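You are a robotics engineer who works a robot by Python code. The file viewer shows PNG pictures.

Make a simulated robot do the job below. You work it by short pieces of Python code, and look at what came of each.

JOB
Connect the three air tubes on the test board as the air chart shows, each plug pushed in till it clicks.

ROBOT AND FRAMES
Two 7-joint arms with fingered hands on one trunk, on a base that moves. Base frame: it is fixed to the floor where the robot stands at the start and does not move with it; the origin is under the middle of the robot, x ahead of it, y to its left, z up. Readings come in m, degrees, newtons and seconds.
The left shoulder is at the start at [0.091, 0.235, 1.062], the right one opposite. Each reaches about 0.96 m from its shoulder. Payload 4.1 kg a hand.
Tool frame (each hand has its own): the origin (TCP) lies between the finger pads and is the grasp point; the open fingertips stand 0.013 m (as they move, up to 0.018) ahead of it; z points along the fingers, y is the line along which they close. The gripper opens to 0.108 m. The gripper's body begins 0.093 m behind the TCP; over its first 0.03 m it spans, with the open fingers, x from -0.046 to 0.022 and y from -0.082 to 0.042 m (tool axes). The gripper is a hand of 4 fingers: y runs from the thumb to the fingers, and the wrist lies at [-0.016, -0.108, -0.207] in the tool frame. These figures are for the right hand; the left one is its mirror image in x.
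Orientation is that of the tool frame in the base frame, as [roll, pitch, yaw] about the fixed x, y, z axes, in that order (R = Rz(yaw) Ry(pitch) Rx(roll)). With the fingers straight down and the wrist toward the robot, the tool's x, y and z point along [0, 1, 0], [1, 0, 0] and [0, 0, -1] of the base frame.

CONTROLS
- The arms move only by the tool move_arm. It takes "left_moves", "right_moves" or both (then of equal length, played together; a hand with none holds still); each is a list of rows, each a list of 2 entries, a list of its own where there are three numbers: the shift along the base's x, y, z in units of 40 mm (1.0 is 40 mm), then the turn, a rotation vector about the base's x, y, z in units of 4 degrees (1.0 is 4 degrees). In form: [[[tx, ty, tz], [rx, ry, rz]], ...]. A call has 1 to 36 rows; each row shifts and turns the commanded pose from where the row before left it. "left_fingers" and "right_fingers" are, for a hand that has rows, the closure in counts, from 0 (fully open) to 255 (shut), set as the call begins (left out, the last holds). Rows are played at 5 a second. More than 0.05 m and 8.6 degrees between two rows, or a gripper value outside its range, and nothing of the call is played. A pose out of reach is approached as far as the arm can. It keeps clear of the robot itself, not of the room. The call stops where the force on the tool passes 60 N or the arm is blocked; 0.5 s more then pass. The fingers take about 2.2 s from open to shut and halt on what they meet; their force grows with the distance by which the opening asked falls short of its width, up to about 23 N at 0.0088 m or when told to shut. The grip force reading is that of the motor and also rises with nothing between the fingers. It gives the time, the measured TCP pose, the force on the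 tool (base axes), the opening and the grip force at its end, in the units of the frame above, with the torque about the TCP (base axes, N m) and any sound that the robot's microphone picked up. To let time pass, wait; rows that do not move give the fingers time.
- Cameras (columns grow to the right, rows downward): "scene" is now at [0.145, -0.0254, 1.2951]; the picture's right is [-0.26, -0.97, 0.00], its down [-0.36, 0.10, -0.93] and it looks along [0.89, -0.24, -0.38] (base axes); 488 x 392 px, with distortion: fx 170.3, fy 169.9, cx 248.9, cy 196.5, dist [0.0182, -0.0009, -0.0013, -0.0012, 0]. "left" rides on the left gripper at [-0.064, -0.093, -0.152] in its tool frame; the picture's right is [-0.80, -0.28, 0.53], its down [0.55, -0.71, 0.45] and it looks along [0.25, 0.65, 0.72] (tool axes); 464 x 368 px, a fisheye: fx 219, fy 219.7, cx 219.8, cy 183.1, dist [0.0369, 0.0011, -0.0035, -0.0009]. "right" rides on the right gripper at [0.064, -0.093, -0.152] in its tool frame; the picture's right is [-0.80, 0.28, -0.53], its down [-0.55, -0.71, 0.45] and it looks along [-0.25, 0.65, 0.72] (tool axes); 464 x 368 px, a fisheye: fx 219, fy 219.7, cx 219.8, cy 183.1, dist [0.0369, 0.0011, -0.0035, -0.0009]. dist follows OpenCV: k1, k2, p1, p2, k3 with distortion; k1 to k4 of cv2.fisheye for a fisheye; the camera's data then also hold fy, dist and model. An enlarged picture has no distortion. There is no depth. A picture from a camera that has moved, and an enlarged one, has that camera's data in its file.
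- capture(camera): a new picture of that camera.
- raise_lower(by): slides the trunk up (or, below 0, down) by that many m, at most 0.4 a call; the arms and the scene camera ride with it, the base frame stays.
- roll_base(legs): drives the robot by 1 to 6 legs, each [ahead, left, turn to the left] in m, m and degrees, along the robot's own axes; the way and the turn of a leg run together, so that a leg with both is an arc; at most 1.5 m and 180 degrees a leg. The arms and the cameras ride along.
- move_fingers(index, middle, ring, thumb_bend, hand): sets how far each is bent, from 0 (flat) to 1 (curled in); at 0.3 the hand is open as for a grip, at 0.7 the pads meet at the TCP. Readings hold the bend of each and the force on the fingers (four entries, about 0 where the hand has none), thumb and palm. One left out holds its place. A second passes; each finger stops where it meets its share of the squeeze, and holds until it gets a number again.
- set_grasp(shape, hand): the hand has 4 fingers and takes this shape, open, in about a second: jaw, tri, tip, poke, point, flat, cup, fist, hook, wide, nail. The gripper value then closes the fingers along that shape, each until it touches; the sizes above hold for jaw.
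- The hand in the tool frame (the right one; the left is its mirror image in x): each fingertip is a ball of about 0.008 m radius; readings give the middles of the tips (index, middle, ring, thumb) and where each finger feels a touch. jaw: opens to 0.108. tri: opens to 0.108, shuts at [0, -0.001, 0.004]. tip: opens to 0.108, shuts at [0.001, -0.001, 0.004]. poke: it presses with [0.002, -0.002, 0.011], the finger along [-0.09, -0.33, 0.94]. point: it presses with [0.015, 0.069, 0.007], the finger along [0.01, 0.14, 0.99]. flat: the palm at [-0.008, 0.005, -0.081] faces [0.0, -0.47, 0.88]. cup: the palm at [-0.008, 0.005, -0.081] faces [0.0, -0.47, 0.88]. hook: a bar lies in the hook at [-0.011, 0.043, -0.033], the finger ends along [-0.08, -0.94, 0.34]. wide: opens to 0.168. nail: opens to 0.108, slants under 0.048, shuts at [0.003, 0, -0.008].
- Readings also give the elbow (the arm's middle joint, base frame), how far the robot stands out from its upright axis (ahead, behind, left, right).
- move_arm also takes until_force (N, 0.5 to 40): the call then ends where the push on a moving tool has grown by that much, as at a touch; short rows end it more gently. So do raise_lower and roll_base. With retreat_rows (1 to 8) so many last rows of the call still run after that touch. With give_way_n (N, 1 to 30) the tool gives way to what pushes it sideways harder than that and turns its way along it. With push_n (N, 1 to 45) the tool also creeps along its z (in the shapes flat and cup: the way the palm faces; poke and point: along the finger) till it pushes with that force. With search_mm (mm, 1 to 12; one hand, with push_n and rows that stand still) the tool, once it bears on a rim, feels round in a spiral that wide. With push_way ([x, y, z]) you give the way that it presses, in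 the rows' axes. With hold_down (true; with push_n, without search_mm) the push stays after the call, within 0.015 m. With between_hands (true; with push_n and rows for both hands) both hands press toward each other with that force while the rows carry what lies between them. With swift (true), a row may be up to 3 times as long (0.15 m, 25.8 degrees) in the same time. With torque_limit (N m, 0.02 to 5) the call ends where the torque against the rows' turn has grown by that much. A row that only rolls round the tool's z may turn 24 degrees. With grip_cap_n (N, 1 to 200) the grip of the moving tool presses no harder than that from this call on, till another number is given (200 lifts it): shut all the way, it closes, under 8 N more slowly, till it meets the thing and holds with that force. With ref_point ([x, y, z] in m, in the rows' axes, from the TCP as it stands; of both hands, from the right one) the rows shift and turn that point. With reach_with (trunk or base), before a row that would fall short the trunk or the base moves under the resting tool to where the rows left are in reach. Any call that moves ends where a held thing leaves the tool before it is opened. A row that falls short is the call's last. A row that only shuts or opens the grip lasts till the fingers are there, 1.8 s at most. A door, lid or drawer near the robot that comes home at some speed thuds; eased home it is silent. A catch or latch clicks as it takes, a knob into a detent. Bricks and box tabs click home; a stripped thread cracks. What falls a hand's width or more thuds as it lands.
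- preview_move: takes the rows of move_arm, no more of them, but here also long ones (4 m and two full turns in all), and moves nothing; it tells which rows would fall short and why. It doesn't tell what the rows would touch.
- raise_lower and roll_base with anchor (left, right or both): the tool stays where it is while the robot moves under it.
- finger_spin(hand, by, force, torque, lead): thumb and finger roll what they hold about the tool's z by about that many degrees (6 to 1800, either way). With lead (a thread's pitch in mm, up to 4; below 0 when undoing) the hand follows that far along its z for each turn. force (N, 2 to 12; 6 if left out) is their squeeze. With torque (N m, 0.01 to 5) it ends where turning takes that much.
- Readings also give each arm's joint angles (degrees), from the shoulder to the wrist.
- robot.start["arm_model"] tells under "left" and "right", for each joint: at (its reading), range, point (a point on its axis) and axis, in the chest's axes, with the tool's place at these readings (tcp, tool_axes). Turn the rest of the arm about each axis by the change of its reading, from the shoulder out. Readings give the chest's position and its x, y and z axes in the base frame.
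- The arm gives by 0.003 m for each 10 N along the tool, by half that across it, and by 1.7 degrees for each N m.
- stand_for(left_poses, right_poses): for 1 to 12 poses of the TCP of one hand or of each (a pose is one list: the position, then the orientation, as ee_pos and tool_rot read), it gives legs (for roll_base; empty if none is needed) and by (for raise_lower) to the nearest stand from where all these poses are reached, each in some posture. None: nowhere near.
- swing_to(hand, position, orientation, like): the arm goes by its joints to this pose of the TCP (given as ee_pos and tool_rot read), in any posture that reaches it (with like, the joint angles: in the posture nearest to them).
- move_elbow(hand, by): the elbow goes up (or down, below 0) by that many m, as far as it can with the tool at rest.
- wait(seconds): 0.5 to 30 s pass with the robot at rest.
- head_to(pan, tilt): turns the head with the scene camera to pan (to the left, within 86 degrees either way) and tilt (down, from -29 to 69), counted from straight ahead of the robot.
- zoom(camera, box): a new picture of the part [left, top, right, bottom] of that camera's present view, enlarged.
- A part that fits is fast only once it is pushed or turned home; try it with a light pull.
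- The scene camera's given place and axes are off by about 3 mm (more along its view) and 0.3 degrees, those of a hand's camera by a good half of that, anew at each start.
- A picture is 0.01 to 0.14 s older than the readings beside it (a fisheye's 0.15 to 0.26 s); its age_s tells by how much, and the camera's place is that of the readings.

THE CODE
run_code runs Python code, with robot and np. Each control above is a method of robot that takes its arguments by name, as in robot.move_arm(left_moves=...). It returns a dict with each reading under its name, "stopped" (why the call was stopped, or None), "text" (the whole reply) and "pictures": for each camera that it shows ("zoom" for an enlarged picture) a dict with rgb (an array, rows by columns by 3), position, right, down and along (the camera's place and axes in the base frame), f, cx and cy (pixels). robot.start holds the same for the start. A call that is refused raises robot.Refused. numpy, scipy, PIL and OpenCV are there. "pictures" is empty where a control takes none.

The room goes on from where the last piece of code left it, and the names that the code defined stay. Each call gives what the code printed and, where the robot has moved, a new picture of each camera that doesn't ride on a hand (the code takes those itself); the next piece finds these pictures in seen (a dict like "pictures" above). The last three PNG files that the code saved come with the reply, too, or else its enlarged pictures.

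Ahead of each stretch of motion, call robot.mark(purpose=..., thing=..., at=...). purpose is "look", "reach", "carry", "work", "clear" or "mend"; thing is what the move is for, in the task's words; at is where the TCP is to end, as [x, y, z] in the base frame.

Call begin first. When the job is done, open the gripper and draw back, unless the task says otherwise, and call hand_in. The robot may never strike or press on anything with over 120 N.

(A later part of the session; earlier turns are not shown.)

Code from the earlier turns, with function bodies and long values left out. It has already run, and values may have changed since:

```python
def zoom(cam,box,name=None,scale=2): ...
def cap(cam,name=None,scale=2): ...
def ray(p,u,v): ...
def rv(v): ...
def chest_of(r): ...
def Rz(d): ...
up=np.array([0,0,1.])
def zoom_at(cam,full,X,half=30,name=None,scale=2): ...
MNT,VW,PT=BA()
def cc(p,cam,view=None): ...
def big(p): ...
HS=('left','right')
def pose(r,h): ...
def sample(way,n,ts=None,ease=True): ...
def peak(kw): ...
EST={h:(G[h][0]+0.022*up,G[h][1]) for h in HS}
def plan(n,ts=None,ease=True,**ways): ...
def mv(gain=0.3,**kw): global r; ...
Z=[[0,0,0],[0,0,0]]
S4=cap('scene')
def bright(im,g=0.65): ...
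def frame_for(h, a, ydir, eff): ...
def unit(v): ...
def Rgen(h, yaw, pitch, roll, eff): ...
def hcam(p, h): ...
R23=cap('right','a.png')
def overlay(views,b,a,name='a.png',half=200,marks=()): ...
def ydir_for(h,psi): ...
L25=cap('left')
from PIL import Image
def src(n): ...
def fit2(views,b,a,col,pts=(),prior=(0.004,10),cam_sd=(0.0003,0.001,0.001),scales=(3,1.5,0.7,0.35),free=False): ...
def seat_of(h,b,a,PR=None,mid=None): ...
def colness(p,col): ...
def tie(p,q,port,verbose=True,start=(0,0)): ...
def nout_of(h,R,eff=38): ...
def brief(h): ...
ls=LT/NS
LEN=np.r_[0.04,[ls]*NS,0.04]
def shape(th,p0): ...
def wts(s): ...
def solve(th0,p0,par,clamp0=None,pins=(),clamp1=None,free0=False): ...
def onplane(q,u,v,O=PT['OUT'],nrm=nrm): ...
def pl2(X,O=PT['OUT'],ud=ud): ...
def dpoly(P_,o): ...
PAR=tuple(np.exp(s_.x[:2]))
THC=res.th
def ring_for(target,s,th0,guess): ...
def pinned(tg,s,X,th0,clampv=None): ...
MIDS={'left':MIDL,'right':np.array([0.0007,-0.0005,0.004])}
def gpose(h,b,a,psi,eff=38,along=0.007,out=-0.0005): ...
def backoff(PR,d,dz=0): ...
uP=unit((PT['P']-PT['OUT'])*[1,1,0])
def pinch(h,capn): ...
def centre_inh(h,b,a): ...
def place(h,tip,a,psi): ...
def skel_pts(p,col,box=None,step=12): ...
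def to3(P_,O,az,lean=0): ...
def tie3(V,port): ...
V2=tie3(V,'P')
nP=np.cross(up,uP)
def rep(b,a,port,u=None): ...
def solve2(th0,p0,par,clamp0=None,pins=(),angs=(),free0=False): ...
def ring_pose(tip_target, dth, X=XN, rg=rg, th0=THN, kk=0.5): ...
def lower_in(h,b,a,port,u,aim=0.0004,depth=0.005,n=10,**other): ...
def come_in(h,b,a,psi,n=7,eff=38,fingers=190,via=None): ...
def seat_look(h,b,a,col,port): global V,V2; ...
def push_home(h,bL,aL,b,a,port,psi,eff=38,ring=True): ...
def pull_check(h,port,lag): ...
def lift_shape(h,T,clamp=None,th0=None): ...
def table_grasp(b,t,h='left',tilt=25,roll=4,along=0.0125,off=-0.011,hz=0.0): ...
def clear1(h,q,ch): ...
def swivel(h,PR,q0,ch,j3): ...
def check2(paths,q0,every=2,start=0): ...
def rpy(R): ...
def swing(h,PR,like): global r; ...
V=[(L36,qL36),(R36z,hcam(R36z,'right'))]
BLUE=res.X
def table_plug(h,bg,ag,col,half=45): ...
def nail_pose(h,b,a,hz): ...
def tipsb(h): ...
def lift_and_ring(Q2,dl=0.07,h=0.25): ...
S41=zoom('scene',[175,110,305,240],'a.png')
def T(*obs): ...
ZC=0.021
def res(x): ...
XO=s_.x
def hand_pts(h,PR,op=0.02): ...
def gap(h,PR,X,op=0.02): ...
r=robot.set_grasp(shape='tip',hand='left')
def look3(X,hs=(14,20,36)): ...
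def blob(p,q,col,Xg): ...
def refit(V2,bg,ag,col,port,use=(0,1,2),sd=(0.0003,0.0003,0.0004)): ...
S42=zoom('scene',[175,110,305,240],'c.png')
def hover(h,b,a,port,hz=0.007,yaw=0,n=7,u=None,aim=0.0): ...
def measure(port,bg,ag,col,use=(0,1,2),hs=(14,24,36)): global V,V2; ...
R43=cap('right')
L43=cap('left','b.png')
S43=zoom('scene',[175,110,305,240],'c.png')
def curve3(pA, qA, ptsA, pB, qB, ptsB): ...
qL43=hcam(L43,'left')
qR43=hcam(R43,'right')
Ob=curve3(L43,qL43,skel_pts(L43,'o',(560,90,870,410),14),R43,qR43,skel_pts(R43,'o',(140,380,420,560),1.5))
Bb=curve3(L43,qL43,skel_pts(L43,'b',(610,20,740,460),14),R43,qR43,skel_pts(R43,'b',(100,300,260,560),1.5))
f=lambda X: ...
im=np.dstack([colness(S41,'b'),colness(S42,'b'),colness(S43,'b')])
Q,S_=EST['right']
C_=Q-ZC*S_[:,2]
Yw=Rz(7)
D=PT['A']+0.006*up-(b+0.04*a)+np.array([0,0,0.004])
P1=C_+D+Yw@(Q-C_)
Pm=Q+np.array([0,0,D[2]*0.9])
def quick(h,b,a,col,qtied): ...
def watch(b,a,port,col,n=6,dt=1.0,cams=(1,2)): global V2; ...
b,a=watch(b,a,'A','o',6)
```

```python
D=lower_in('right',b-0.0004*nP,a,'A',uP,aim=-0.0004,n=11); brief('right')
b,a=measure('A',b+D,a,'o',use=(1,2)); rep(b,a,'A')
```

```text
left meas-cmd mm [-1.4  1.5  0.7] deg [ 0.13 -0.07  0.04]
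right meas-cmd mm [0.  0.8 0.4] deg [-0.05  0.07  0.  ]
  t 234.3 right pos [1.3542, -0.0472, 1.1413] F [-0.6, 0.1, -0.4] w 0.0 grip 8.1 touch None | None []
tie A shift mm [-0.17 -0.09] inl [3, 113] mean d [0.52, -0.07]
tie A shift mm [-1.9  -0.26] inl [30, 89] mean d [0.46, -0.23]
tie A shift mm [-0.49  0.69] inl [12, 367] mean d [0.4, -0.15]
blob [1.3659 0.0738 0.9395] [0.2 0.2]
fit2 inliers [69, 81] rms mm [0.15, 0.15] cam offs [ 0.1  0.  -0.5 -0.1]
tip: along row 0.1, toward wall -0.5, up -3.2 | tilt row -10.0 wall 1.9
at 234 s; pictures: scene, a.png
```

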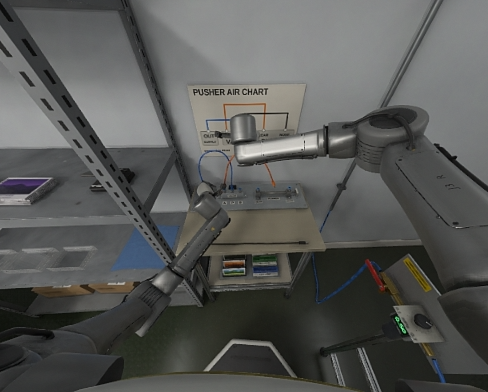

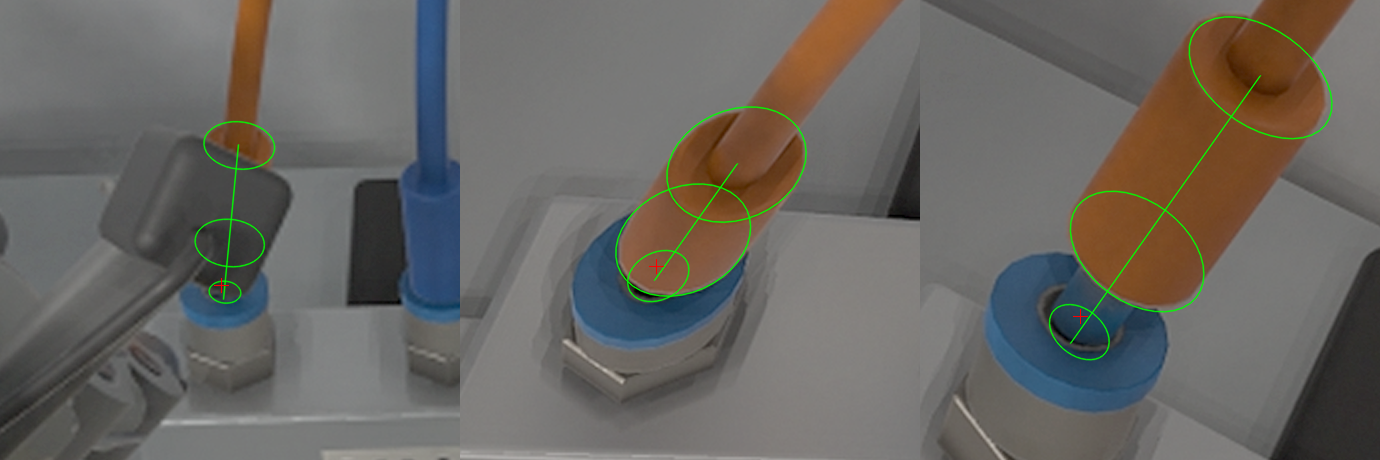

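```python
def come_in(h,b,a,psi,n=7,eff=38,fingers=198,via=None):
    G=gpose(h,b,a,psi,eff=eff,along=0.008,out=0.0008)
    robot.mark(purpose='reach',thing='tube plug',at=G[0].tolist())
    way=[G] if via is None else via+[G]
    mv(**plan(n,**{h:way}),**{h+'_fingers':fingers}); brief(h); return G
G=come_in('left',b,a,50)
bL,aL=seat_look('left',b,a,'o','A')
```

```text
left meas-cmd mm [0.3 0.9 0.6] deg [-0.03  0.02 -0.2 ]
right meas-cmd mm [-0.3  0.5  0. ] deg [-0.05  0.07 -0.1 ]
  t 236.4 left pos [1.3621, 0.0756, 0.9456] F [0.2, 0.8, 0.6] w 0.0241 grip 0.0 touch None | None []
fit2 inliers [0, 48, 48] rms mm [1.85, 0.16, 0.12] cam offs [ 0.   0.1 -0.7  1.8  0.  -0. ]
{'along': np.float64(9.2), 'out': np.float64(0.7), 'y': np.float64(1.6), 'eff': np.float64(38.6), 'roll': np.float64(0.9)} shift [0.7 1.4 1.6]
at 236 s; pictures: scene, a.png
```

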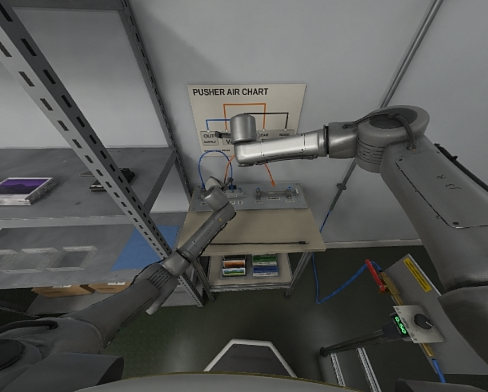

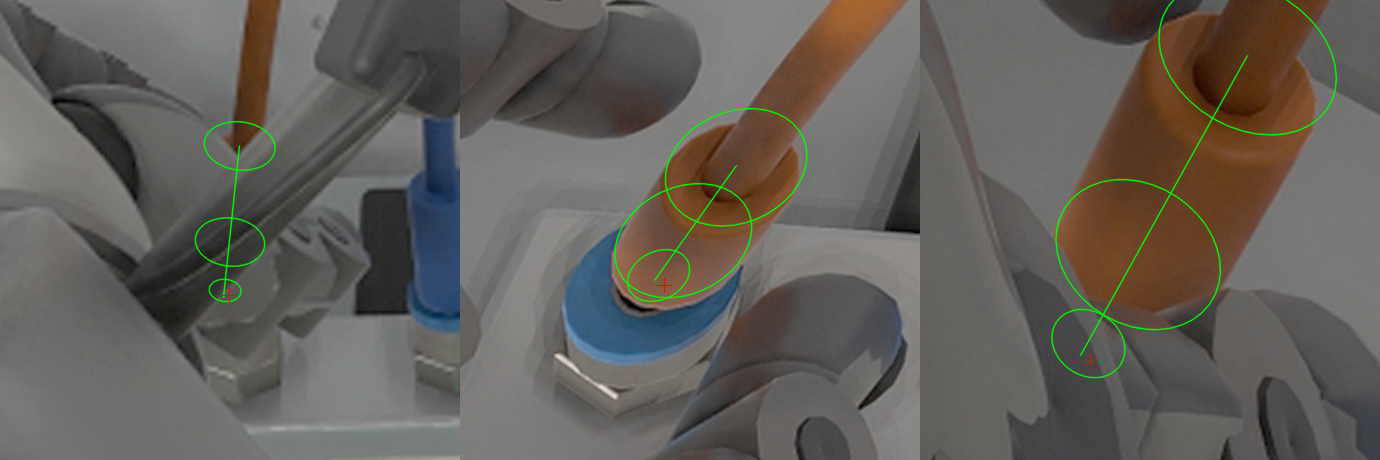

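```python
def seat_fit(h,b,a,col,port):
    k=2 if h=='left' else 1; sd=[0.002,0.002,0.002]; sd[k]=0.0001; best=None
    import io,contextlib
    for ds in (-0.0025,0,0.0025):
        with contextlib.redirect_stdout(io.StringIO()) as f: bb,aa=fit2(V,b+ds*a,a,col,prior=(0.003,2),cam_sd=sd,scales=(1.2,0.7,0.35))
        s=f.getvalue(); n=eval(s.split('inliers')[1].split('rms')[0]); print(s.strip(),seat_of(h,bb,aa,mid=MIDS[h]))
        if best is None or sum(n)+n[k]>best[0]: best=(sum(n)+n[k],bb,aa)
    overlay(V,best[1],best[2],'a.png',230,marks=[PT[port]]); return best[1:]
bL,aL=seat_fit('left',b,a,'o','A')
```

```text
fit2 inliers [0, 40, 49] rms mm [0.24, 0.16, 0.11] cam offs [ 0.4  1.8 -0.7  1.5  0.  -0. ] {'along': np.float64(9.8), 'out': np.float64(0.4), 'y': np.float64(1.4), 'eff': np.float64(38.7), 'roll': np.float64(0.4)}
fit2 inliers [0, 49, 50] rms mm [0.05, 0.16, 0.1] cam offs [-0.  -0.2  0.3 -0.  -0.  -0. ] {'along': np.float64(6.7), 'out': np.float64(0.4), 'y': np.float64(1.3), 'eff': np.float64(38.4), 'roll': np.float64(0.4)}
fit2 inliers [0, 49, 50] rms mm [0.06, 0.15, 0.09] cam offs [-0.  -0.2  0.3  0.2 -0.  -0. ] {'along': np.float64(6.4), 'out': np.float64(0.6), 'y': np.float64(1.5), 'eff': np.float64(38.3), 'roll': np.float64(0.1)}
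at 236 s; pictures: a.png
```

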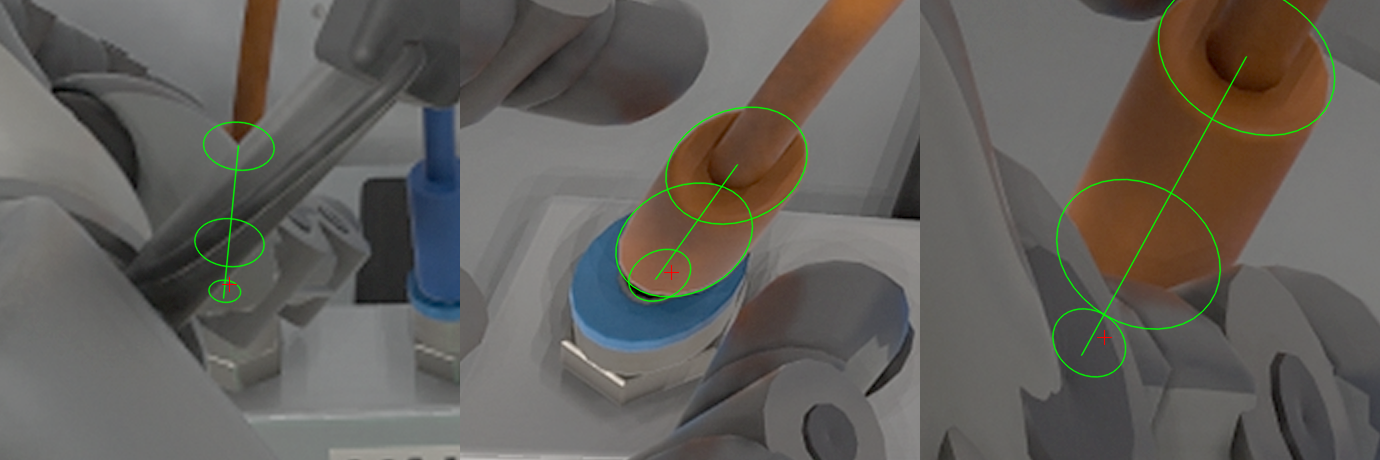

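```python
def push_home(h,bL,aL,b,a,port,psi,eff=38,ring=True):
    o='right' if h=='left' else 'left'
    G=gpose(h,bL,aL,psi,eff=eff,along=0.0095,out=-0.0003); d=G[0]-EST[h][0]; print('adjust',(d*1000).round(1))
    if np.linalg.norm(d)>0.0012:
        robot.mark(purpose='reach',thing='tube plug in '+port,at=G[0].tolist())
        mv(gain=0,**plan(2,**{h:[G]}),**{h+'_fingers':206})
    mv(gain=0,**{h+'_moves':[Z]*2,h+'_fingers':255},grip_cap_n=8); brief(h)
    if r[h+'_gripper_width']<0.003 or r[h+'_gripper_width']>0.0125: print('no grip'); return None
    g=b+0.0095*a; lat=PT[port]-g; lat[2]=0; dep=PT[port][2]-(b+0.04*a)[2]
    Rv=frame_for(h,-up,ydir_for(h,psi),eff); Gm=EST[h][0]+EST[h][1]@MIDS[h]; dz=0.0085-dep
    robot.mark(purpose='work',thing='push plug into '+port,at=(Gm+lat-(0.015-dep)*up-Rv@MIDS[h]).tolist())
    ways={h:[(Gm+lat-0.002*up-Rv@MIDS[h],Rv),(Gm+lat-dz*up-Rv@MIDS[h],Rv)]}
    if ring: Pr,Rr=EST[o]; ways[o]=[(Pr+lat-0.003*up,Rr),(Pr+lat-0.010*up,Rr)]
    mv(gain=0,**plan(5,ts=[0,0.6,1],**ways)); brief(h)
    if r[h+'_gripper_width']<0.003: print('grip lost'); return None
    cmd=(EST[h][0]-0.017*up,EST[h][1])
    mv(gain=0,**{h+'_moves':[Z]+[[[0,0,-0.017/6/0.04],[0,0,0]]]*6+[Z],h+'_fingers':255},grip_cap_n=200,until_force=22); brief(h)
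    if r['stopped']: cmd=pose(r,h)
    EST[h]=cmd
    return 'snap' in r['text'] or 'click' in r['text']
def pull_check(h,port):
    P,R=EST[h]; z0=r[h+'_ee_pos'][2]; d=z0-P[2]+0.0018+0.003
    robot.mark(purpose='work',thing='light pull on plug in '+port,at=(np.array(r[h+'_ee_pos'])+0.002*up).tolist())
    mv(gain=0,**{h+'_moves':[[[0,0,d/4/0.04],[0,0,0]]]*4+[Z]*2},until_force=4); brief(h); print('rose mm',round((r[h+'_ee_pos'][2]-z0)*1000,1))
    EST[h]=pose(r,h) if r['stopped'] else (P+d*up,R)
ok=push_home('left',bL,aL,b,a,'A',50); print(ok)
if ok: pull_check('left','A')
V=look3(PT['A']+0.012*up)
ims=[bright(big(p))[150:650,250:750] for p,q in V]; Image.fromarray(np.hstack(ims)).save('a.png')
S44=zoom('scene',[175,110,305,240],'b.png'); R44=cap('right','c.png')
```

```text
adjust [ 1.3  1.2 -2.6]
left meas-cmd mm [-0.2  0.6  0.7] deg [-0.07  0.12 -0.03]
right meas-cmd mm [-0.3  0.4  0. ] deg [-0.03  0.05 -0.07]
left meas-cmd mm [-0.2  0.8  0.6] deg [-0.07  0.12 -0.03]
right meas-cmd mm [-0.3  0.4  0. ] deg [-0.03  0.05 -0.07]
  t 238.6 left pos [1.363, 0.0769, 0.9431] F [0.5, -0.2, -0.3] w 0.0113 grip 7.4 touch [[-0.0003, 0.0071, 0.0043], None, None, [-0.001, -0.0066, 0.0032]] | None []
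left meas-cmd mm [-1.2  0.2  2.3] deg [ 0.11  0.05 -0.22]
right meas-cmd mm [-1.5 -1.5  0.3] deg [-0.03  0.05 -0.07]
  t 240.1 left pos [1.363, 0.0821, 0.9394] F [-0.2, -1.1, 4.1] w 0.0101 grip 7.9 touch [[-0.001, 0.0068, 0.0043], None, None, [-0.0005, -0.0061, 0.0029]] | None []
left meas-cmd mm [-0.8 -1.3  9.3] deg [-0.34 -0.5   0.1 ]
right meas-cmd mm [-2.  -0.3 -0.8] deg [-0.03  0.05 -0.07]
  t 242.3 left pos [1.3634, 0.0806, 0.9294] F [-1.6, -1.3, 15.0] w 0.009 grip 23.6 touch [[-0.0011, 0.0071, 0.0032], None, None, [-0.0013, -0.0058, 0.0023]] | None ['heard: snap']
True
left meas-cmd mm [-1.7 -1.5 -3.5] deg [-0.04  0.39  0.29]
right meas-cmd mm [-0.1 -0.9  0. ] deg [-0.03  0.05 -0.07]
  t 244.3 left pos [1.3625, 0.0804, 0.9307] F [-1.0, -1.4, 0.2] w 0.0087 grip 23.2 touch [[-0.0009, 0.0072, 0.0045], None, None, [-0.0019, -0.0057, 0.0024]] | stopped in row 6 (left hand): the force on the tool changed by as much as was asked; the commanded pose now lies on the row's line, as far along as the tool got []
rose mm 1.3
at 244 s; pictures: scene, a.png, b.png, c.png
```

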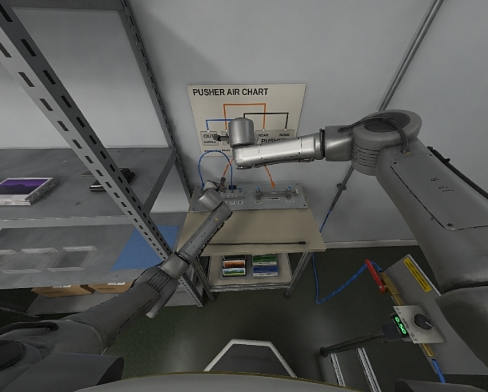

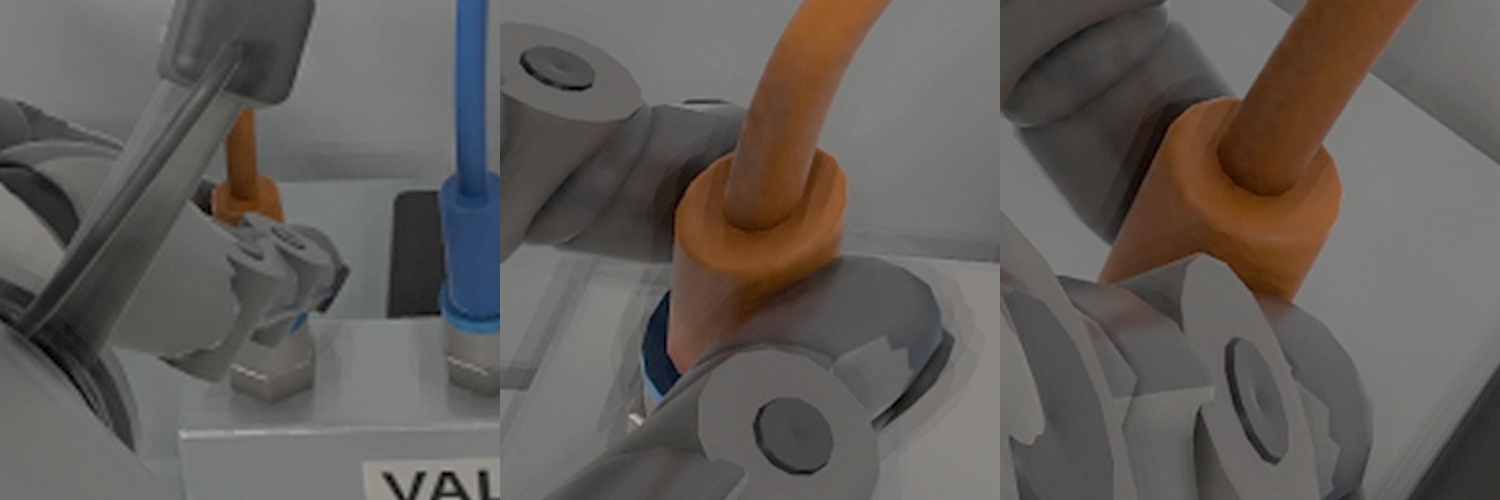

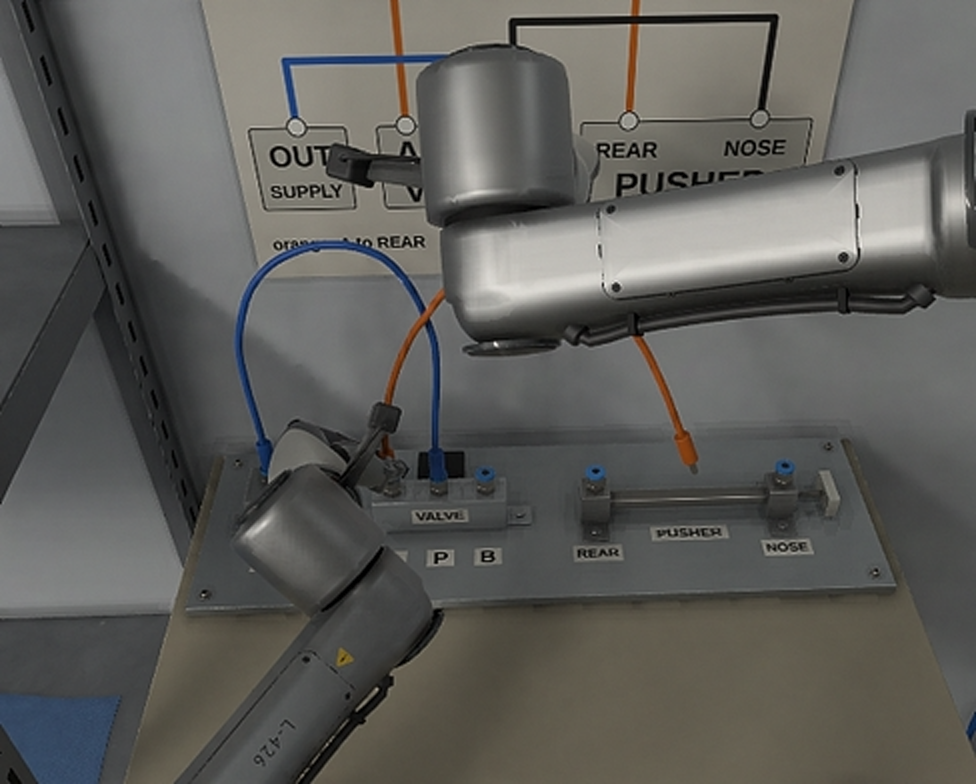

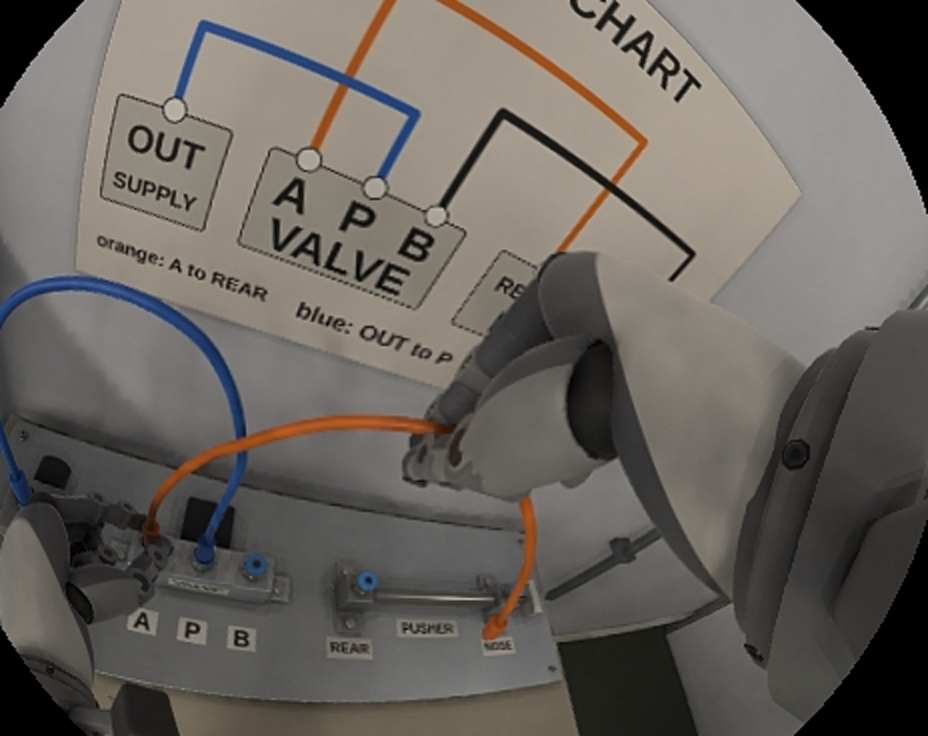

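```python
CT=np.array([0.0036,0,-0.017])   # tube centre in the right tool frame
uR=unit((PT['REAR']-PT['A'])*[1,1,0]); nR=np.cross(up,uR); span=np.linalg.norm((PT['REAR']-PT['A'])[:2])
Q,S_=EST['right']; C_=Q+S_@CT; ud_=unit((C_-PT['A'])*[1,1,0]); cur=np.array([(C_-PT['A'])@ud_,C_[2]-PT['A'][2]])
th,P_=solve(THC,np.array([0,-0.015]),PAR,clamp0=np.pi/2,pins=[(XO[0],cur)]); print('now: ring',cur,'model back',P_[-2],'tip',P_[-1],'F',solve.F,'tangent',np.degrees(th[int(XO[0]/ls)+1]))
Xr=T((cc(S44,'scene'),681,437),(hcam(R44,'right'),496,624)); print('seen back',Xr,(Xr[0]-PT['A'])@ud_,Xr[0][2]-PT['A'][2],'off plane',(Xr[0]-PT['A'])@np.cross(up,ud_))
bias=np.array([(Xr[0]-PT['A'])@ud_,Xr[0][2]-PT['A'][2]])-P_[-2]
for s in (0.237,0.247,XO[0]):
    Xg,th2,P2_,ang,Fn,Ft,e=ring_for(np.array([span,PT['REAR'][2]-PT['A'][2]+0.014])-bias,s,th,np.array([0.075,0.215])); print('s %.3f'%s,'ring',Xg.round(4),'tangent %.0f Fn %.2f Ft %.2f tip tilt %.1f'%(ang,Fn,Ft,np.degrees(th2[-1])+90))
Rr2=rv(nR*np.radians(20))@Rgen('right',np.degrees(np.arctan2(uR[0],-uR[1])),0,15,0)
Cn=PT['A']+Xg[0]*uR+Xg[1]*up; Q4=(Cn-Rr2@CT,Rr2); print(Q4[0],Q)
aR=np.cos(np.radians(15))*-up+np.sin(np.radians(15))*uR
GR=gpose('left',PT['REAR']-0.036*aR,aR,45,along=0.009); SBR=(GR[0]-0.055*unit(GR[1][:,2]*[1,1,0])+0.014*up,GR[1])
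P0,R0=EST['left']; inn=-unit(R0[:,2]*[1,1,0])
wayL=[(P0+0.022*inn+0.006*up,R0),(P0+np.array([-0.062,0.012,0.02]),R0),(SBR[0]+[-0.035,0.035,0.004],SBR[1]),SBR]; tsL=[0,0.2,0.4,0.8,1]
pl=sample([EST['left']]+wayL,16,tsL); pr=sample([EST['right'],EST['right'],Q4],16,[0,0.1,1])
ch=chest_of(r); q0={h:r[h+'_joint angles'] for h in HS}; check2({'left':pl,'right':pr},q0,4)
ORA=to3(P2_,PT['A'],np.degrees(np.arctan2(uR[0],-uR[1]))); ORA0=to3(P_,PT['A'],np.degrees(np.arctan2(ud_[0],-ud_[1])))
for i in range(0,17,2): print(i,'left-blue',gap('left',pl[i],BLUE,0.02),'left-orange',gap('left',pl[i],ORA0[2:] if i<8 else ORA,0.02),'right-blue',gap('right',pr[i],BLUE,0.006))
print(gap('left',GR,BLUE),gap('left',GR,ORA[:20]))
```

```text
now: ring [0.1194 0.2331] model back [0.247 0.088] tip [0.2606 0.0504] F [[0.1351 1.0475]] tangent 7.965508497137213
seen back (array([ 1.3297, -0.167 ,  0.9997]), array([0.7, 0.7])) 0.24850621327423864 0.08524736547921852 off plane -0.004521523123076357
s 0.237 ring [0.0465 0.2256] tangent -1 Fn 0.50 Ft -0.34 tip tilt 15.0
s 0.247 ring [0.0555 0.2244] tangent -13 Fn 0.33 Ft -0.43 tip tilt 15.2
s 0.257 ring [0.0642 0.2213] tangent -12 Fn 0.28 Ft -0.42 tip tilt 15.3
[1.3771 0.0175 1.1191] [ 1.355  -0.0424  1.1309]
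4 arms 0.119 cam-fing | L 0.095 fore-post | R 0.233 upper-pole [ 26.  14. -24.  83. -19. -55. 114.] [ 93.  25. -93.  82.  43. -72. 108.]
8 arms 0.122 cam-cam | L 0.111 fore-edge | R 0.230 upper-pole [ 21.  14. -24.  95. -18. -60. 113.] [ 92.  25. -92.  82.  41. -67. 107.]
12 arms 0.100 cam-hand | L 0.098 wrist-edge | R 0.222 upper-pole [ 24.  12. -33.  90. -16. -53. 127.] [ 90.  25. -91.  79.  39. -55. 105.]
16 arms 0.079 cam-hand | L 0.094 wrist-edge | R 0.217 upper-pole [ 31.  12. -38.  81. -16. -51. 135.] [ 88.  24. -89.  75.  38. -46. 103.]
0 left-blue (0.02, 1) left-orange (0.021, 0) right-blue (0.084, 1)
2 left-blue (0.02, 4) left-orange (0.02, 1) right-blue (0.084, 1)
4 left-blue (0.019, 4) left-orange (0.024, 1) right-blue (0.084, 1)
6 left-blue (0.048, 4) left-orange (0.04, 0) right-blue (0.08, 1)
8 left-blue (0.063, 4) left-orange (0.043, 0) right-blue (0.071, 0)
10 left-blue (0.041, 0) left-orange (0.048, 2) right-blue (0.057, 0)
12 left-blue (0.046, 2) left-orange (0.056, 4) right-blue (0.042, 0)
14 left-blue (0.033, 4) left-orange (0.055, 4) right-blue (0.03, 0)
16 left-blue (0.022, 4) left-orange (0.045, 1) right-blue (0.023, 0)
(0.031, 6) (0.071, 10)
at 244 s; pictures: none, as the robot has not moved
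```

```python
Q4=(Q4[0]+0.001*nR,Q4[1])
kw={**plan(16,ts=tsL,left=wayL),**plan(16,ts=[0,0.1,1],right=[EST['right'],Q4])}; kw={k:[Z]*2+v for k,v in kw.items()}; print(peak(kw))
robot.mark(purpose='carry',thing='second orange plug over REAR',at=Q4[0].tolist())
mv(**kw,left_fingers=195); brief('left'); brief('right'); robot.wait(seconds=2.0)
b,a=measure('REAR',PT['REAR']+0.014*up-0.04*aR,aR,'o',hs=(16,28,42)); rep(b,a,'REAR',uR)
S45=zoom('scene',[175,110,305,240],'b.png'); R45=cap('right','c.png')
```

```text
{'left_moves': (np.float64(31.8), np.float64(5.0)), 'right_moves': (np.float64(8.0), np.float64(2.7))}
left meas-cmd mm [0.6 1.9 1.5] deg [-0.13  0.1   0.25]
right meas-cmd mm [-1.1 -0.9  0.3] deg [ 0.01 -0.09  0.07]
  t 249.4 left pos [1.3436, -0.0517, 0.9557] F [0.3, -0.9, -0.5] w 0.0262 grip 0.0 touch None | None []
  t 249.4 right pos [1.377, 0.0167, 1.1194] F [0.3, -0.1, 1.0] w 0.0 grip 8.0 touch None | None []
tie REAR shift mm [ 0.12 -0.13] inl [51, 194] mean d [0.29, -0.15]
tie REAR shift mm [0.29 1.07] inl [0, 291] mean d [0.66, -0.03]
tie REAR shift mm [-0.74  0.38] inl [17, 394] mean d [0.43, -0.14]
blob [ 1.38   -0.0951  0.9544] [0.2 0.1 0.2]
fit2 inliers [73, 82, 82] rms mm [0.16, 0.1, 0.14] cam offs [-0.1  0.   0.  -0.1  0.   0.2]
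tip: along row -0.0, toward wall -4.5, up 14.3 | tilt row 15.7 wall -1.4
at 252 s; pictures: scene, a.png, b.png, c.png
```

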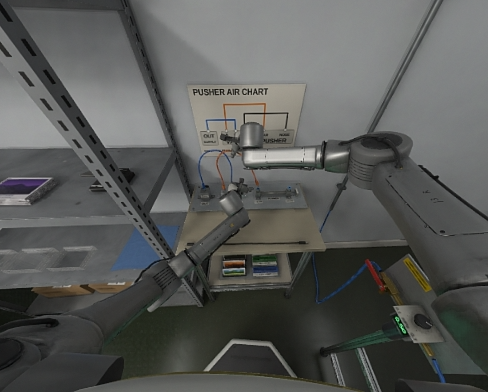

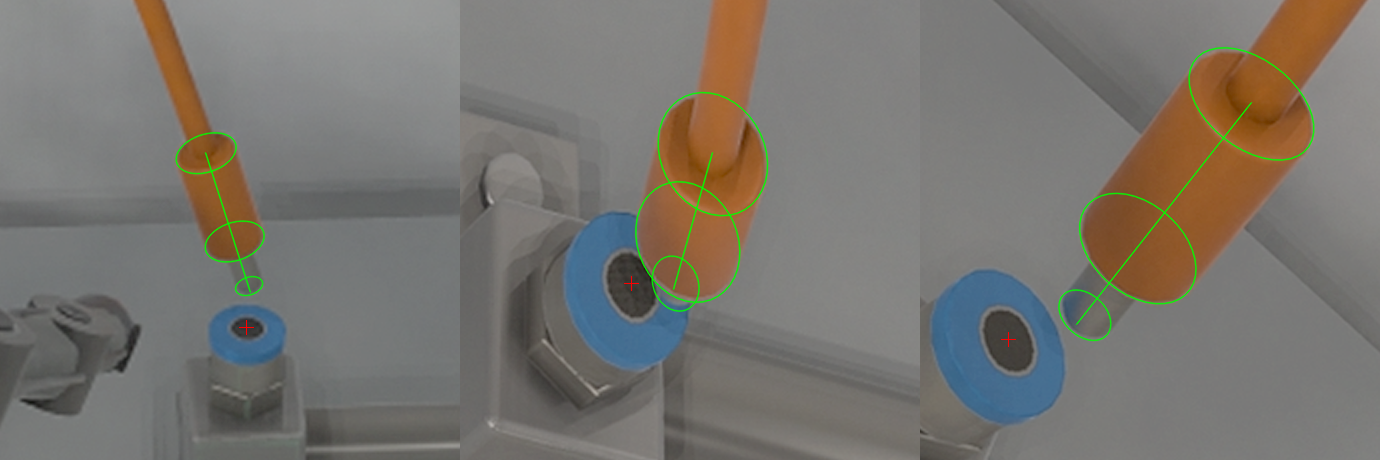

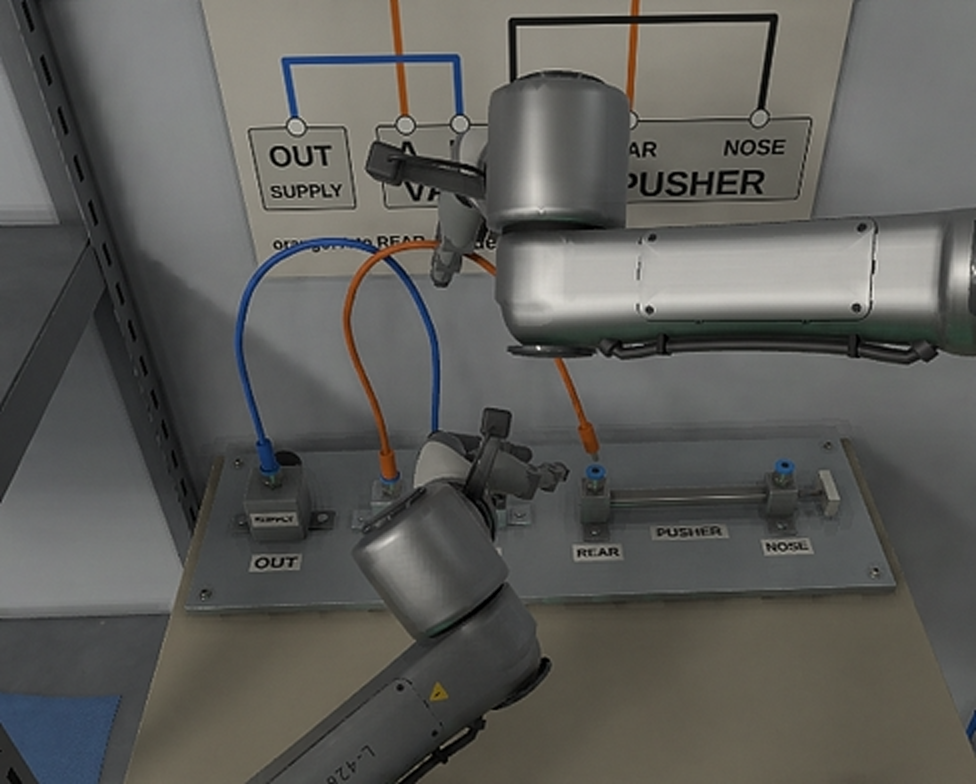

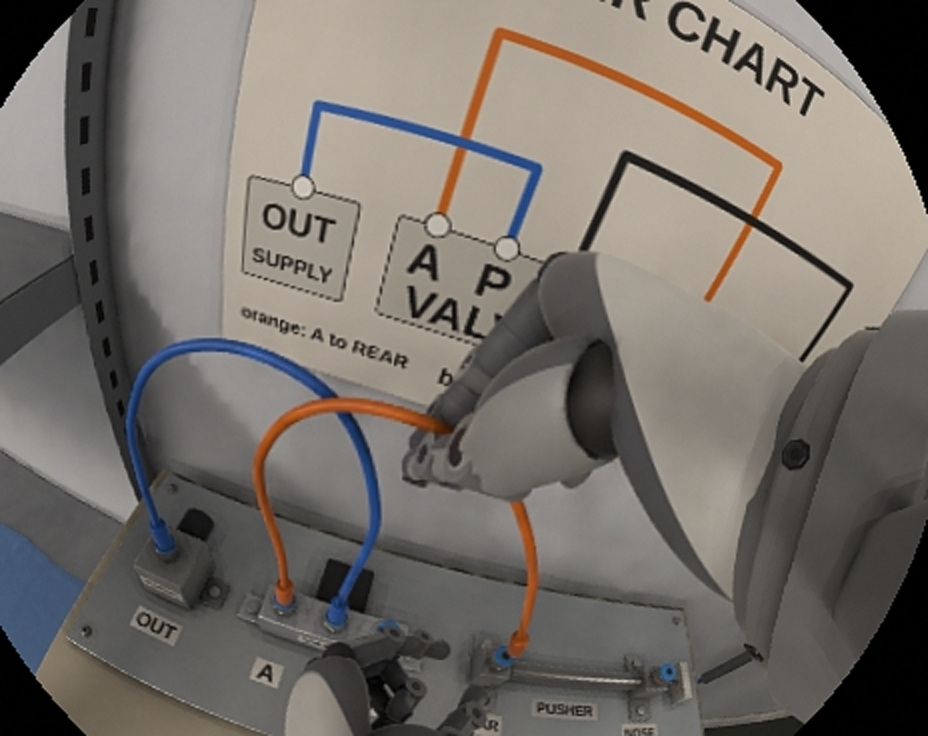

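```python
def watch(b,a,port,col,n=3,dt=1.0,cams=(1,2),u=None):
    import io,contextlib
    for i in range(n):
        t=robot.wait(seconds=dt)['t']; W=[]
        for k in cams:
            h=('scene','right','left')[k]; p=zoom_at(h,S4 if k==0 else hcam(L25 if h=='left' else R23,h),b+0.025*a,(14,24,36)[k])
            q=cc(p,'scene') if k==0 else hcam(p,h); q0_=V[k][1]; q1=V2[k][1]
            C0=np.array([q0_['right'],q0_['down'],q0_['along']]).T; C1=np.array([q1['right'],q1['down'],q1['along']]).T; Qc=C1@C0.T
            q=dict(q); q.update({n_:Qc@q[n_] for n_ in ('right','down','along')}); W.append((p,q))
        with contextlib.redirect_stdout(io.StringIO()): b,a=fit2(W,b,a,col,prior=(0.01,8),cam_sd=[0.0003]*len(W),scales=(4,2,1.2,0.7,0.35))
        print(t,end=' '); rep(b,a,port,u)
    overlay(W,b,a,'a.png',150,marks=[PT[port]]); return b,a
b,a=watch(b,a,'REAR','o',2,1.5,u=uR)
base=np.array([span,PT['REAR'][2]-PT['A'][2]])-bias
for hz in (0.014,0.005,0.0,-0.005):
    Xh,thh,Ph,ang,Fn,Ft,e=ring_for(base+[0,hz],XO[0],th2,Xg); print(hz,((Xh-Xg)*1000).round(1),'tangent %.0f Fn %.2f Ft %.2f tilt %.1f'%(ang,Fn,Ft,np.degrees(thh[-1])+90))
```

```text
253.1 tip: along row -0.3, toward wall -2.6, up 13.9 | tilt row 15.6 wall -1.0
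254.6 tip: along row -0.4, toward wall -2.0, up 13.6 | tilt row 15.6 wall -0.8
0.014 [-0. -0.] tangent -12 Fn 0.28 Ft -0.42 tilt 15.3
0.005 [ 4.6 -5.5] tangent -16 Fn 0.24 Ft -0.44 tilt 14.6
0.0 [ 7.2 -8.6] tangent -18 Fn 0.21 Ft -0.46 tilt 14.2
-0.005 [  9.8 -11.8] tangent -20 Fn 0.19 Ft -0.47 tilt 13.8
at 255 s; pictures: scene, a.png
```

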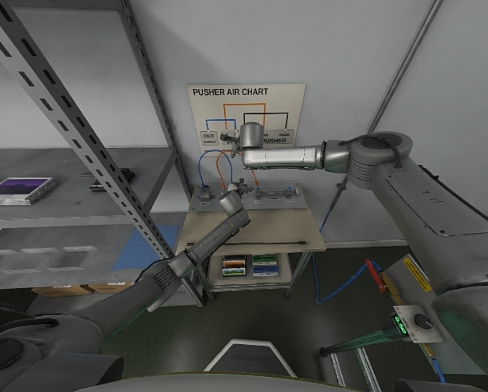

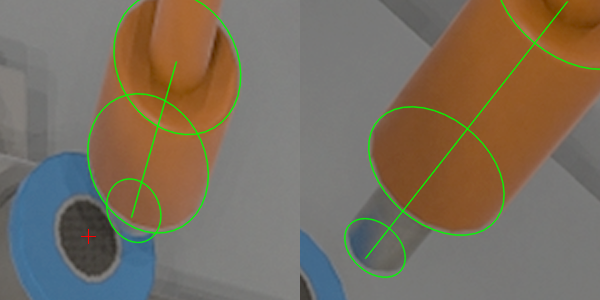

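```python
def tang(th,s):
    mid=np.cumsum(LEN)-LEN/2-0.04; return np.interp(s,mid,th)
class Fish:
    def __init__(s,sr,X,th,u,gain): 
        s.s=sr; s.X=np.array(X); s.th,P_=solve(th,np.array([0,-0.015]),PAR,clamp0=np.pi/2,pins=[(sr,s.X)]); s.tip=P_[-1]; s.u=u; s.n=np.cross(up,u); s.gain=gain
    def pose(s,d,PR):
        # ring pose that moves the hanging tip by d (base frame)
        X,th,P_,*_=ring_for(s.tip+[d@s.u,d[2]],s.s,s.th,s.X); Q,S_=PR; R=rv(s.n*(tang(s.th,s.s)-tang(th,s.s)))@S_
        C_=Q+S_@CT+(X[0]-s.X[0])*s.u+(X[1]-s.X[1])*up+(d@s.n)/s.gain*s.n; s.last=(X,th,P_[-1]); return C_-R@CT,R
    def commit(s): s.X,s.th,s.tip=s.last
FO=Fish(XO[0],Xg,th2,uR,2.0)
d=PT['REAR']+0.0045*up+0.0004*uR-(b+0.04*a)-0.0003*nR; PR=FO.pose(d,EST['right']); FO.commit(); print(d*1000,(PR[0]-EST['right'][0])*1000)
robot.mark(purpose='carry',thing='second orange plug over REAR',at=PR[0].tolist())
mv(gain=0,**plan(5,right=[PR])); robot.wait(seconds=1.5)
b,a=measure('REAR',b+d,a,'o'); rep(b,a,'REAR',uR)
b,a=watch(b,a,'REAR','o',1,1.0,u=uR)
```

```text
[ 1.7283 -0.59   -9.123 ] [ 1.2596 -4.3299 -5.3926]
left meas-cmd mm [0.6 1.4 0.9] deg [-0.04 -0.06  0.15]
right meas-cmd mm [-0.5  1.3 -0. ] deg [-0.12 -0.07 -0.06]
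tie REAR shift mm [ 0.05 -0.08] inl [34, 189] mean d [0.36, -0.15]
tie REAR shift mm [0.46 0.1 ] inl [0, 331] mean d [0.63, -0.02]
tie REAR shift mm [-0.75  0.35] inl [19, 409] mean d [0.44, -0.12]
blob [ 1.3837 -0.0955  0.9444] [0.3 0.1 0.2]
fit2 inliers [59, 77, 78] rms mm [0.19, 0.11, 0.14] cam offs [-0.1  0.1  0.  -0.   0.1  0.1]
tip: along row 0.3, toward wall -0.6, up 4.1 | tilt row 14.7 wall -1.0
258.6 tip: along row 0.1, toward wall -0.4, up 4.2 | tilt row 14.7 wall -0.7
at 259 s; pictures: scene, a.png
```

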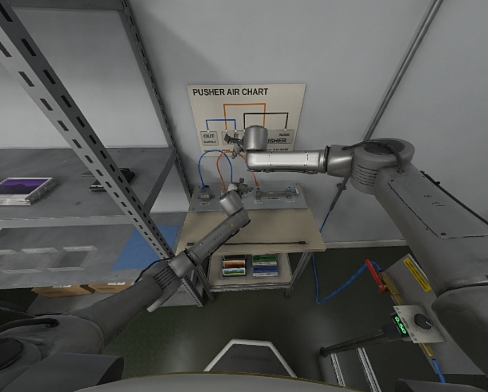

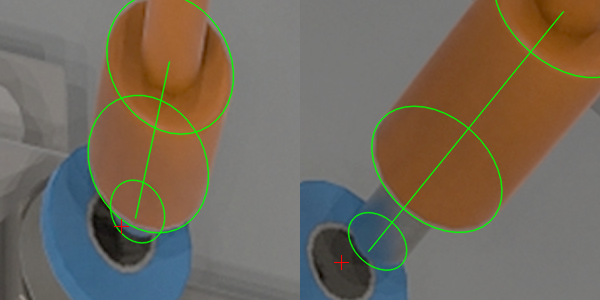

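```python
d=PT['REAR']-0.0065*up+0.0006*uR-(b+0.04*a)-0.0001*nR; PR=FO.pose(d,EST['right']); FO.commit()
robot.mark(purpose='carry',thing='second orange plug into REAR',at=PR[0].tolist())
mv(gain=0,**plan(6,right=[PR])); brief('right')
b,a=measure('REAR',b+d*0.7,a,'o'); rep(b,a,'REAR',uR)
```

```text
left meas-cmd mm [0.6 1.4 1. ] deg [-0.04 -0.06  0.15]
right meas-cmd mm [-1.2  0.3 -0.3] deg [-0.18  0.1   0.03]
  t 260.2 right pos [1.3784, 0.0085, 1.107] F [0.8, -0.1, -0.4] w 0.0 grip 8.3 touch None | None []
tie REAR shift mm [ 0.07 -0.21] inl [12, 150] mean d [0.31, -0.2]
tie REAR shift mm [-0.18 -0.8 ] inl [0, 315] mean d [0.61, -0.04]
tie REAR shift mm [-0.72  0.32] inl [1, 361] mean d [0.46, -0.1]
blob [ 1.3837 -0.0976  0.9374] [0.4 0.1 0.3]
fit2 inliers [61, 78, 75] rms mm [0.18, 0.11, 0.13] cam offs [-0.1  0.1  0.1 -0.1  0.1  0.1]
tip: along row -0.1, toward wall -0.8, up -3.3 | tilt row 9.6 wall -0.9
at 260 s; pictures: scene, a.png
```

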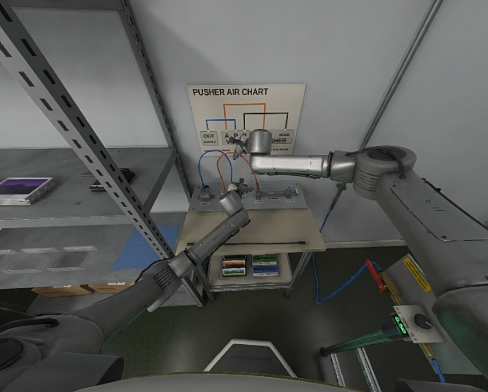

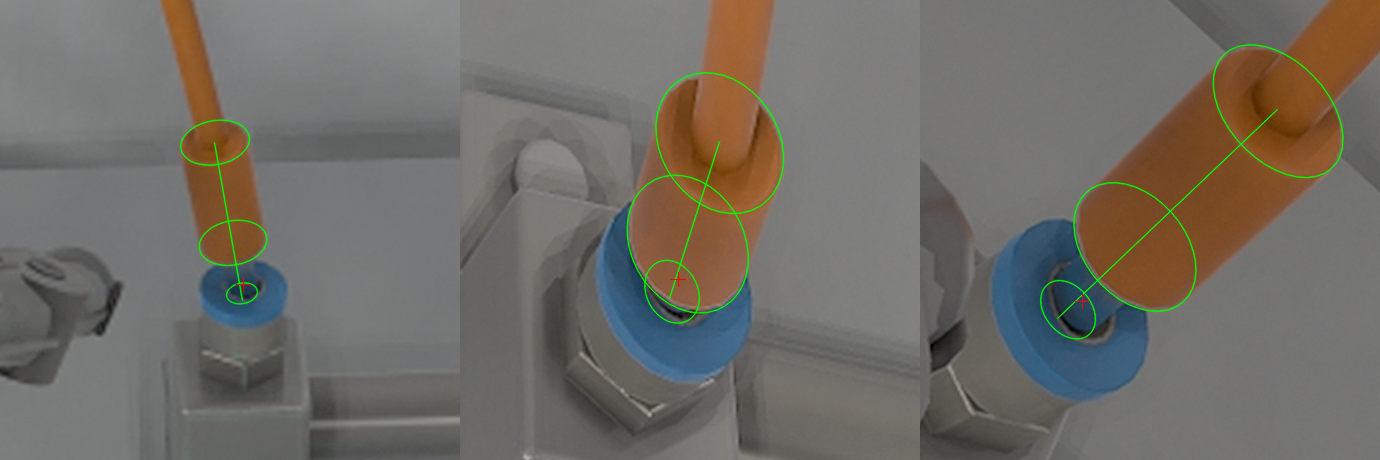

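```python
def come_in(h,b,a,psi,n=7,eff=38,fingers=198,via=None):
    G=gpose(h,b,a,psi,eff=eff,along=0.009,out=0.0003)
    robot.mark(purpose='reach',thing='tube plug',at=G[0].tolist())
    way=[G] if via is None else via+[G]
    mv(**plan(n,**{h:way}),**{h+'_fingers':fingers}); brief(h); return G
G=come_in('left',b,a,45)
V=look3(b+0.015*a,hs=(14,24,36)); bL,aL=seat_fit('left',b,a,'o','REAR')
```

```text
left meas-cmd mm [ 0.3 -1.2  1. ] deg [-0.05 -0.11 -0.17]
right meas-cmd mm [-1.3  0.2 -0.1] deg [-0.18  0.1   0.03]
  t 262.3 left pos [1.3806, -0.096, 0.9425] F [-0.4, -0.7, 0.6] w 0.0239 grip 0.0 touch None | None []
fit2 inliers [41, 47, 40] rms mm [0.09, 0.13, 0.16] cam offs [ 1.2  0.8  1.6  2.  -0.  -0. ] {'along': np.float64(10.4), 'out': np.float64(-0.8), 'y': np.float64(1.7), 'eff': np.float64(38.9), 'roll': np.float64(0.6)}
fit2 inliers [40, 57, 44] rms mm [0.08, 0.14, 0.16] cam offs [ 1.1 -0.1  1.9  1.4 -0.  -0. ] {'along': np.float64(9.1), 'out': np.float64(-0.8), 'y': np.float64(1.8), 'eff': np.float64(38.8), 'roll': np.float64(0.5)}
fit2 inliers [41, 48, 48] rms mm [0.09, 0.15, 0.14] cam offs [ 1.1 -0.3  2.3  2.  -0.  -0. ] {'along': np.float64(8.2), 'out': np.float64(-0.3), 'y': np.float64(2.4), 'eff': np.float64(38.5), 'roll': np.float64(-0.1)}
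at 262 s; pictures: scene, a.png
```

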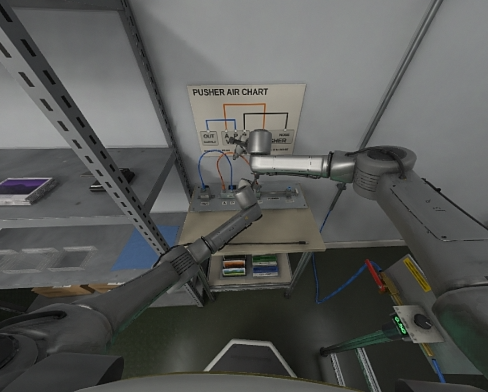

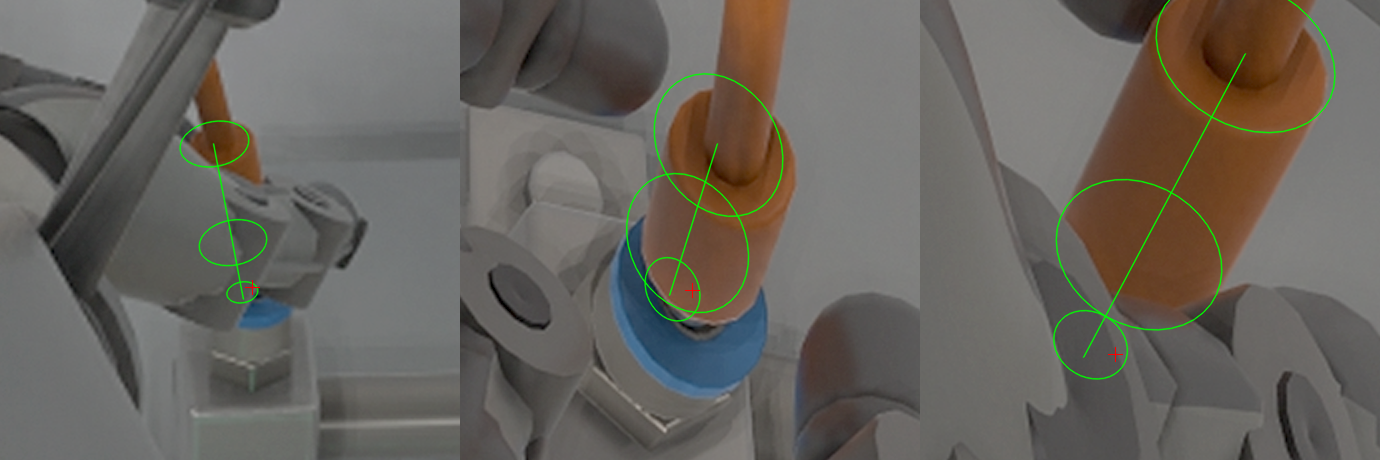

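```python
ok=push_home('left',bL,aL,b,a,'REAR',45); print(ok)
if ok: pull_check('left','REAR')
V=look3(PT['REAR']+0.012*up)
ims=[bright(big(p))[150:650,250:750] for p,q in V]; Image.fromarray(np.hstack(ims)).save('a.png')
S46=zoom('scene',[170,130,330,270],'b.png'); print(r['left_joint angles'],r['right_joint angles'])
```

```text
adjust [ 0.7  1.6 -0.7]
left meas-cmd mm [ 0.   0.  -0.5] deg [ 0.2   0.14 -0.15]
right meas-cmd mm [-0.8  0.1 -0.2] deg [-0.13  0.07  0.02]
left meas-cmd mm [ 0.  -0.1 -0.5] deg [ 0.2   0.14 -0.15]
right meas-cmd mm [-0.8  0.1 -0.2] deg [-0.13  0.07  0.02]
  t 264.9 left pos [1.3811, -0.0936, 0.9406] F [-0.5, 0.4, -0.1] w 0.0079 grip 7.4 touch [[-0.0013, 0.0046, 0.004], None, None, [-0.0014, -0.0076, 0.0034]] | None []
left meas-cmd mm [-0.3  0.5  1.9] deg [ 0.16 -0.39 -0.33]
right meas-cmd mm [-0.6  0.4 -0.2] deg [-0.02 -0.01 -0.02]
  t 266.4 left pos [1.3816, -0.0985, 0.9382] F [-0.3, 0.1, 5.2] w 0.0094 grip 8.4 touch [[0.0, 0.0064, 0.004], None, None, [-0.001, -0.0071, 0.0035]] | None []
left meas-cmd mm [-0.6 -1.2  8.6] deg [-0.03 -0.62 -0.43]
right meas-cmd mm [-1.1  0.4 -0.7] deg [-0.02 -0.01 -0.02]
  t 268.5 left pos [1.3813, -0.1002, 0.9279] F [1.2, 3.2, 16.2] w 0.0068 grip 22.4 touch [[-0.0001, 0.0057, 0.0037], None, None, [-0.0008, -0.0061, 0.0035]] | None ['heard: snap']
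True
left meas-cmd mm [ 1.1  0.2 -4. ] deg [ 0.16 -0.   -0.14]
right meas-cmd mm [ 0.6  0.2 -0.5] deg [ 0.08  0.   -0.02]
  t 270.5 left pos [1.383, -0.0988, 0.9287] F [-1.4, 1.3, -0.5] w 0.0064 grip 23.1 touch [[-0.0014, 0.0058, 0.0044], None, None, [-0.0011, -0.0069, 0.0036]] | stopped in row 6 (left hand): the force on the tool changed by as much as was asked; the commanded pose now lies on the row's line, as far along as the tool got []
rose mm 0.8
[40.4, 5.0, -42.0, 63.0, -23.5, -54.3, 133.3] [81.4, 26.9, -86.3, 76.9, 31.0, -40.7, 107.9]
at 271 s; pictures: scene, a.png, b.png
```

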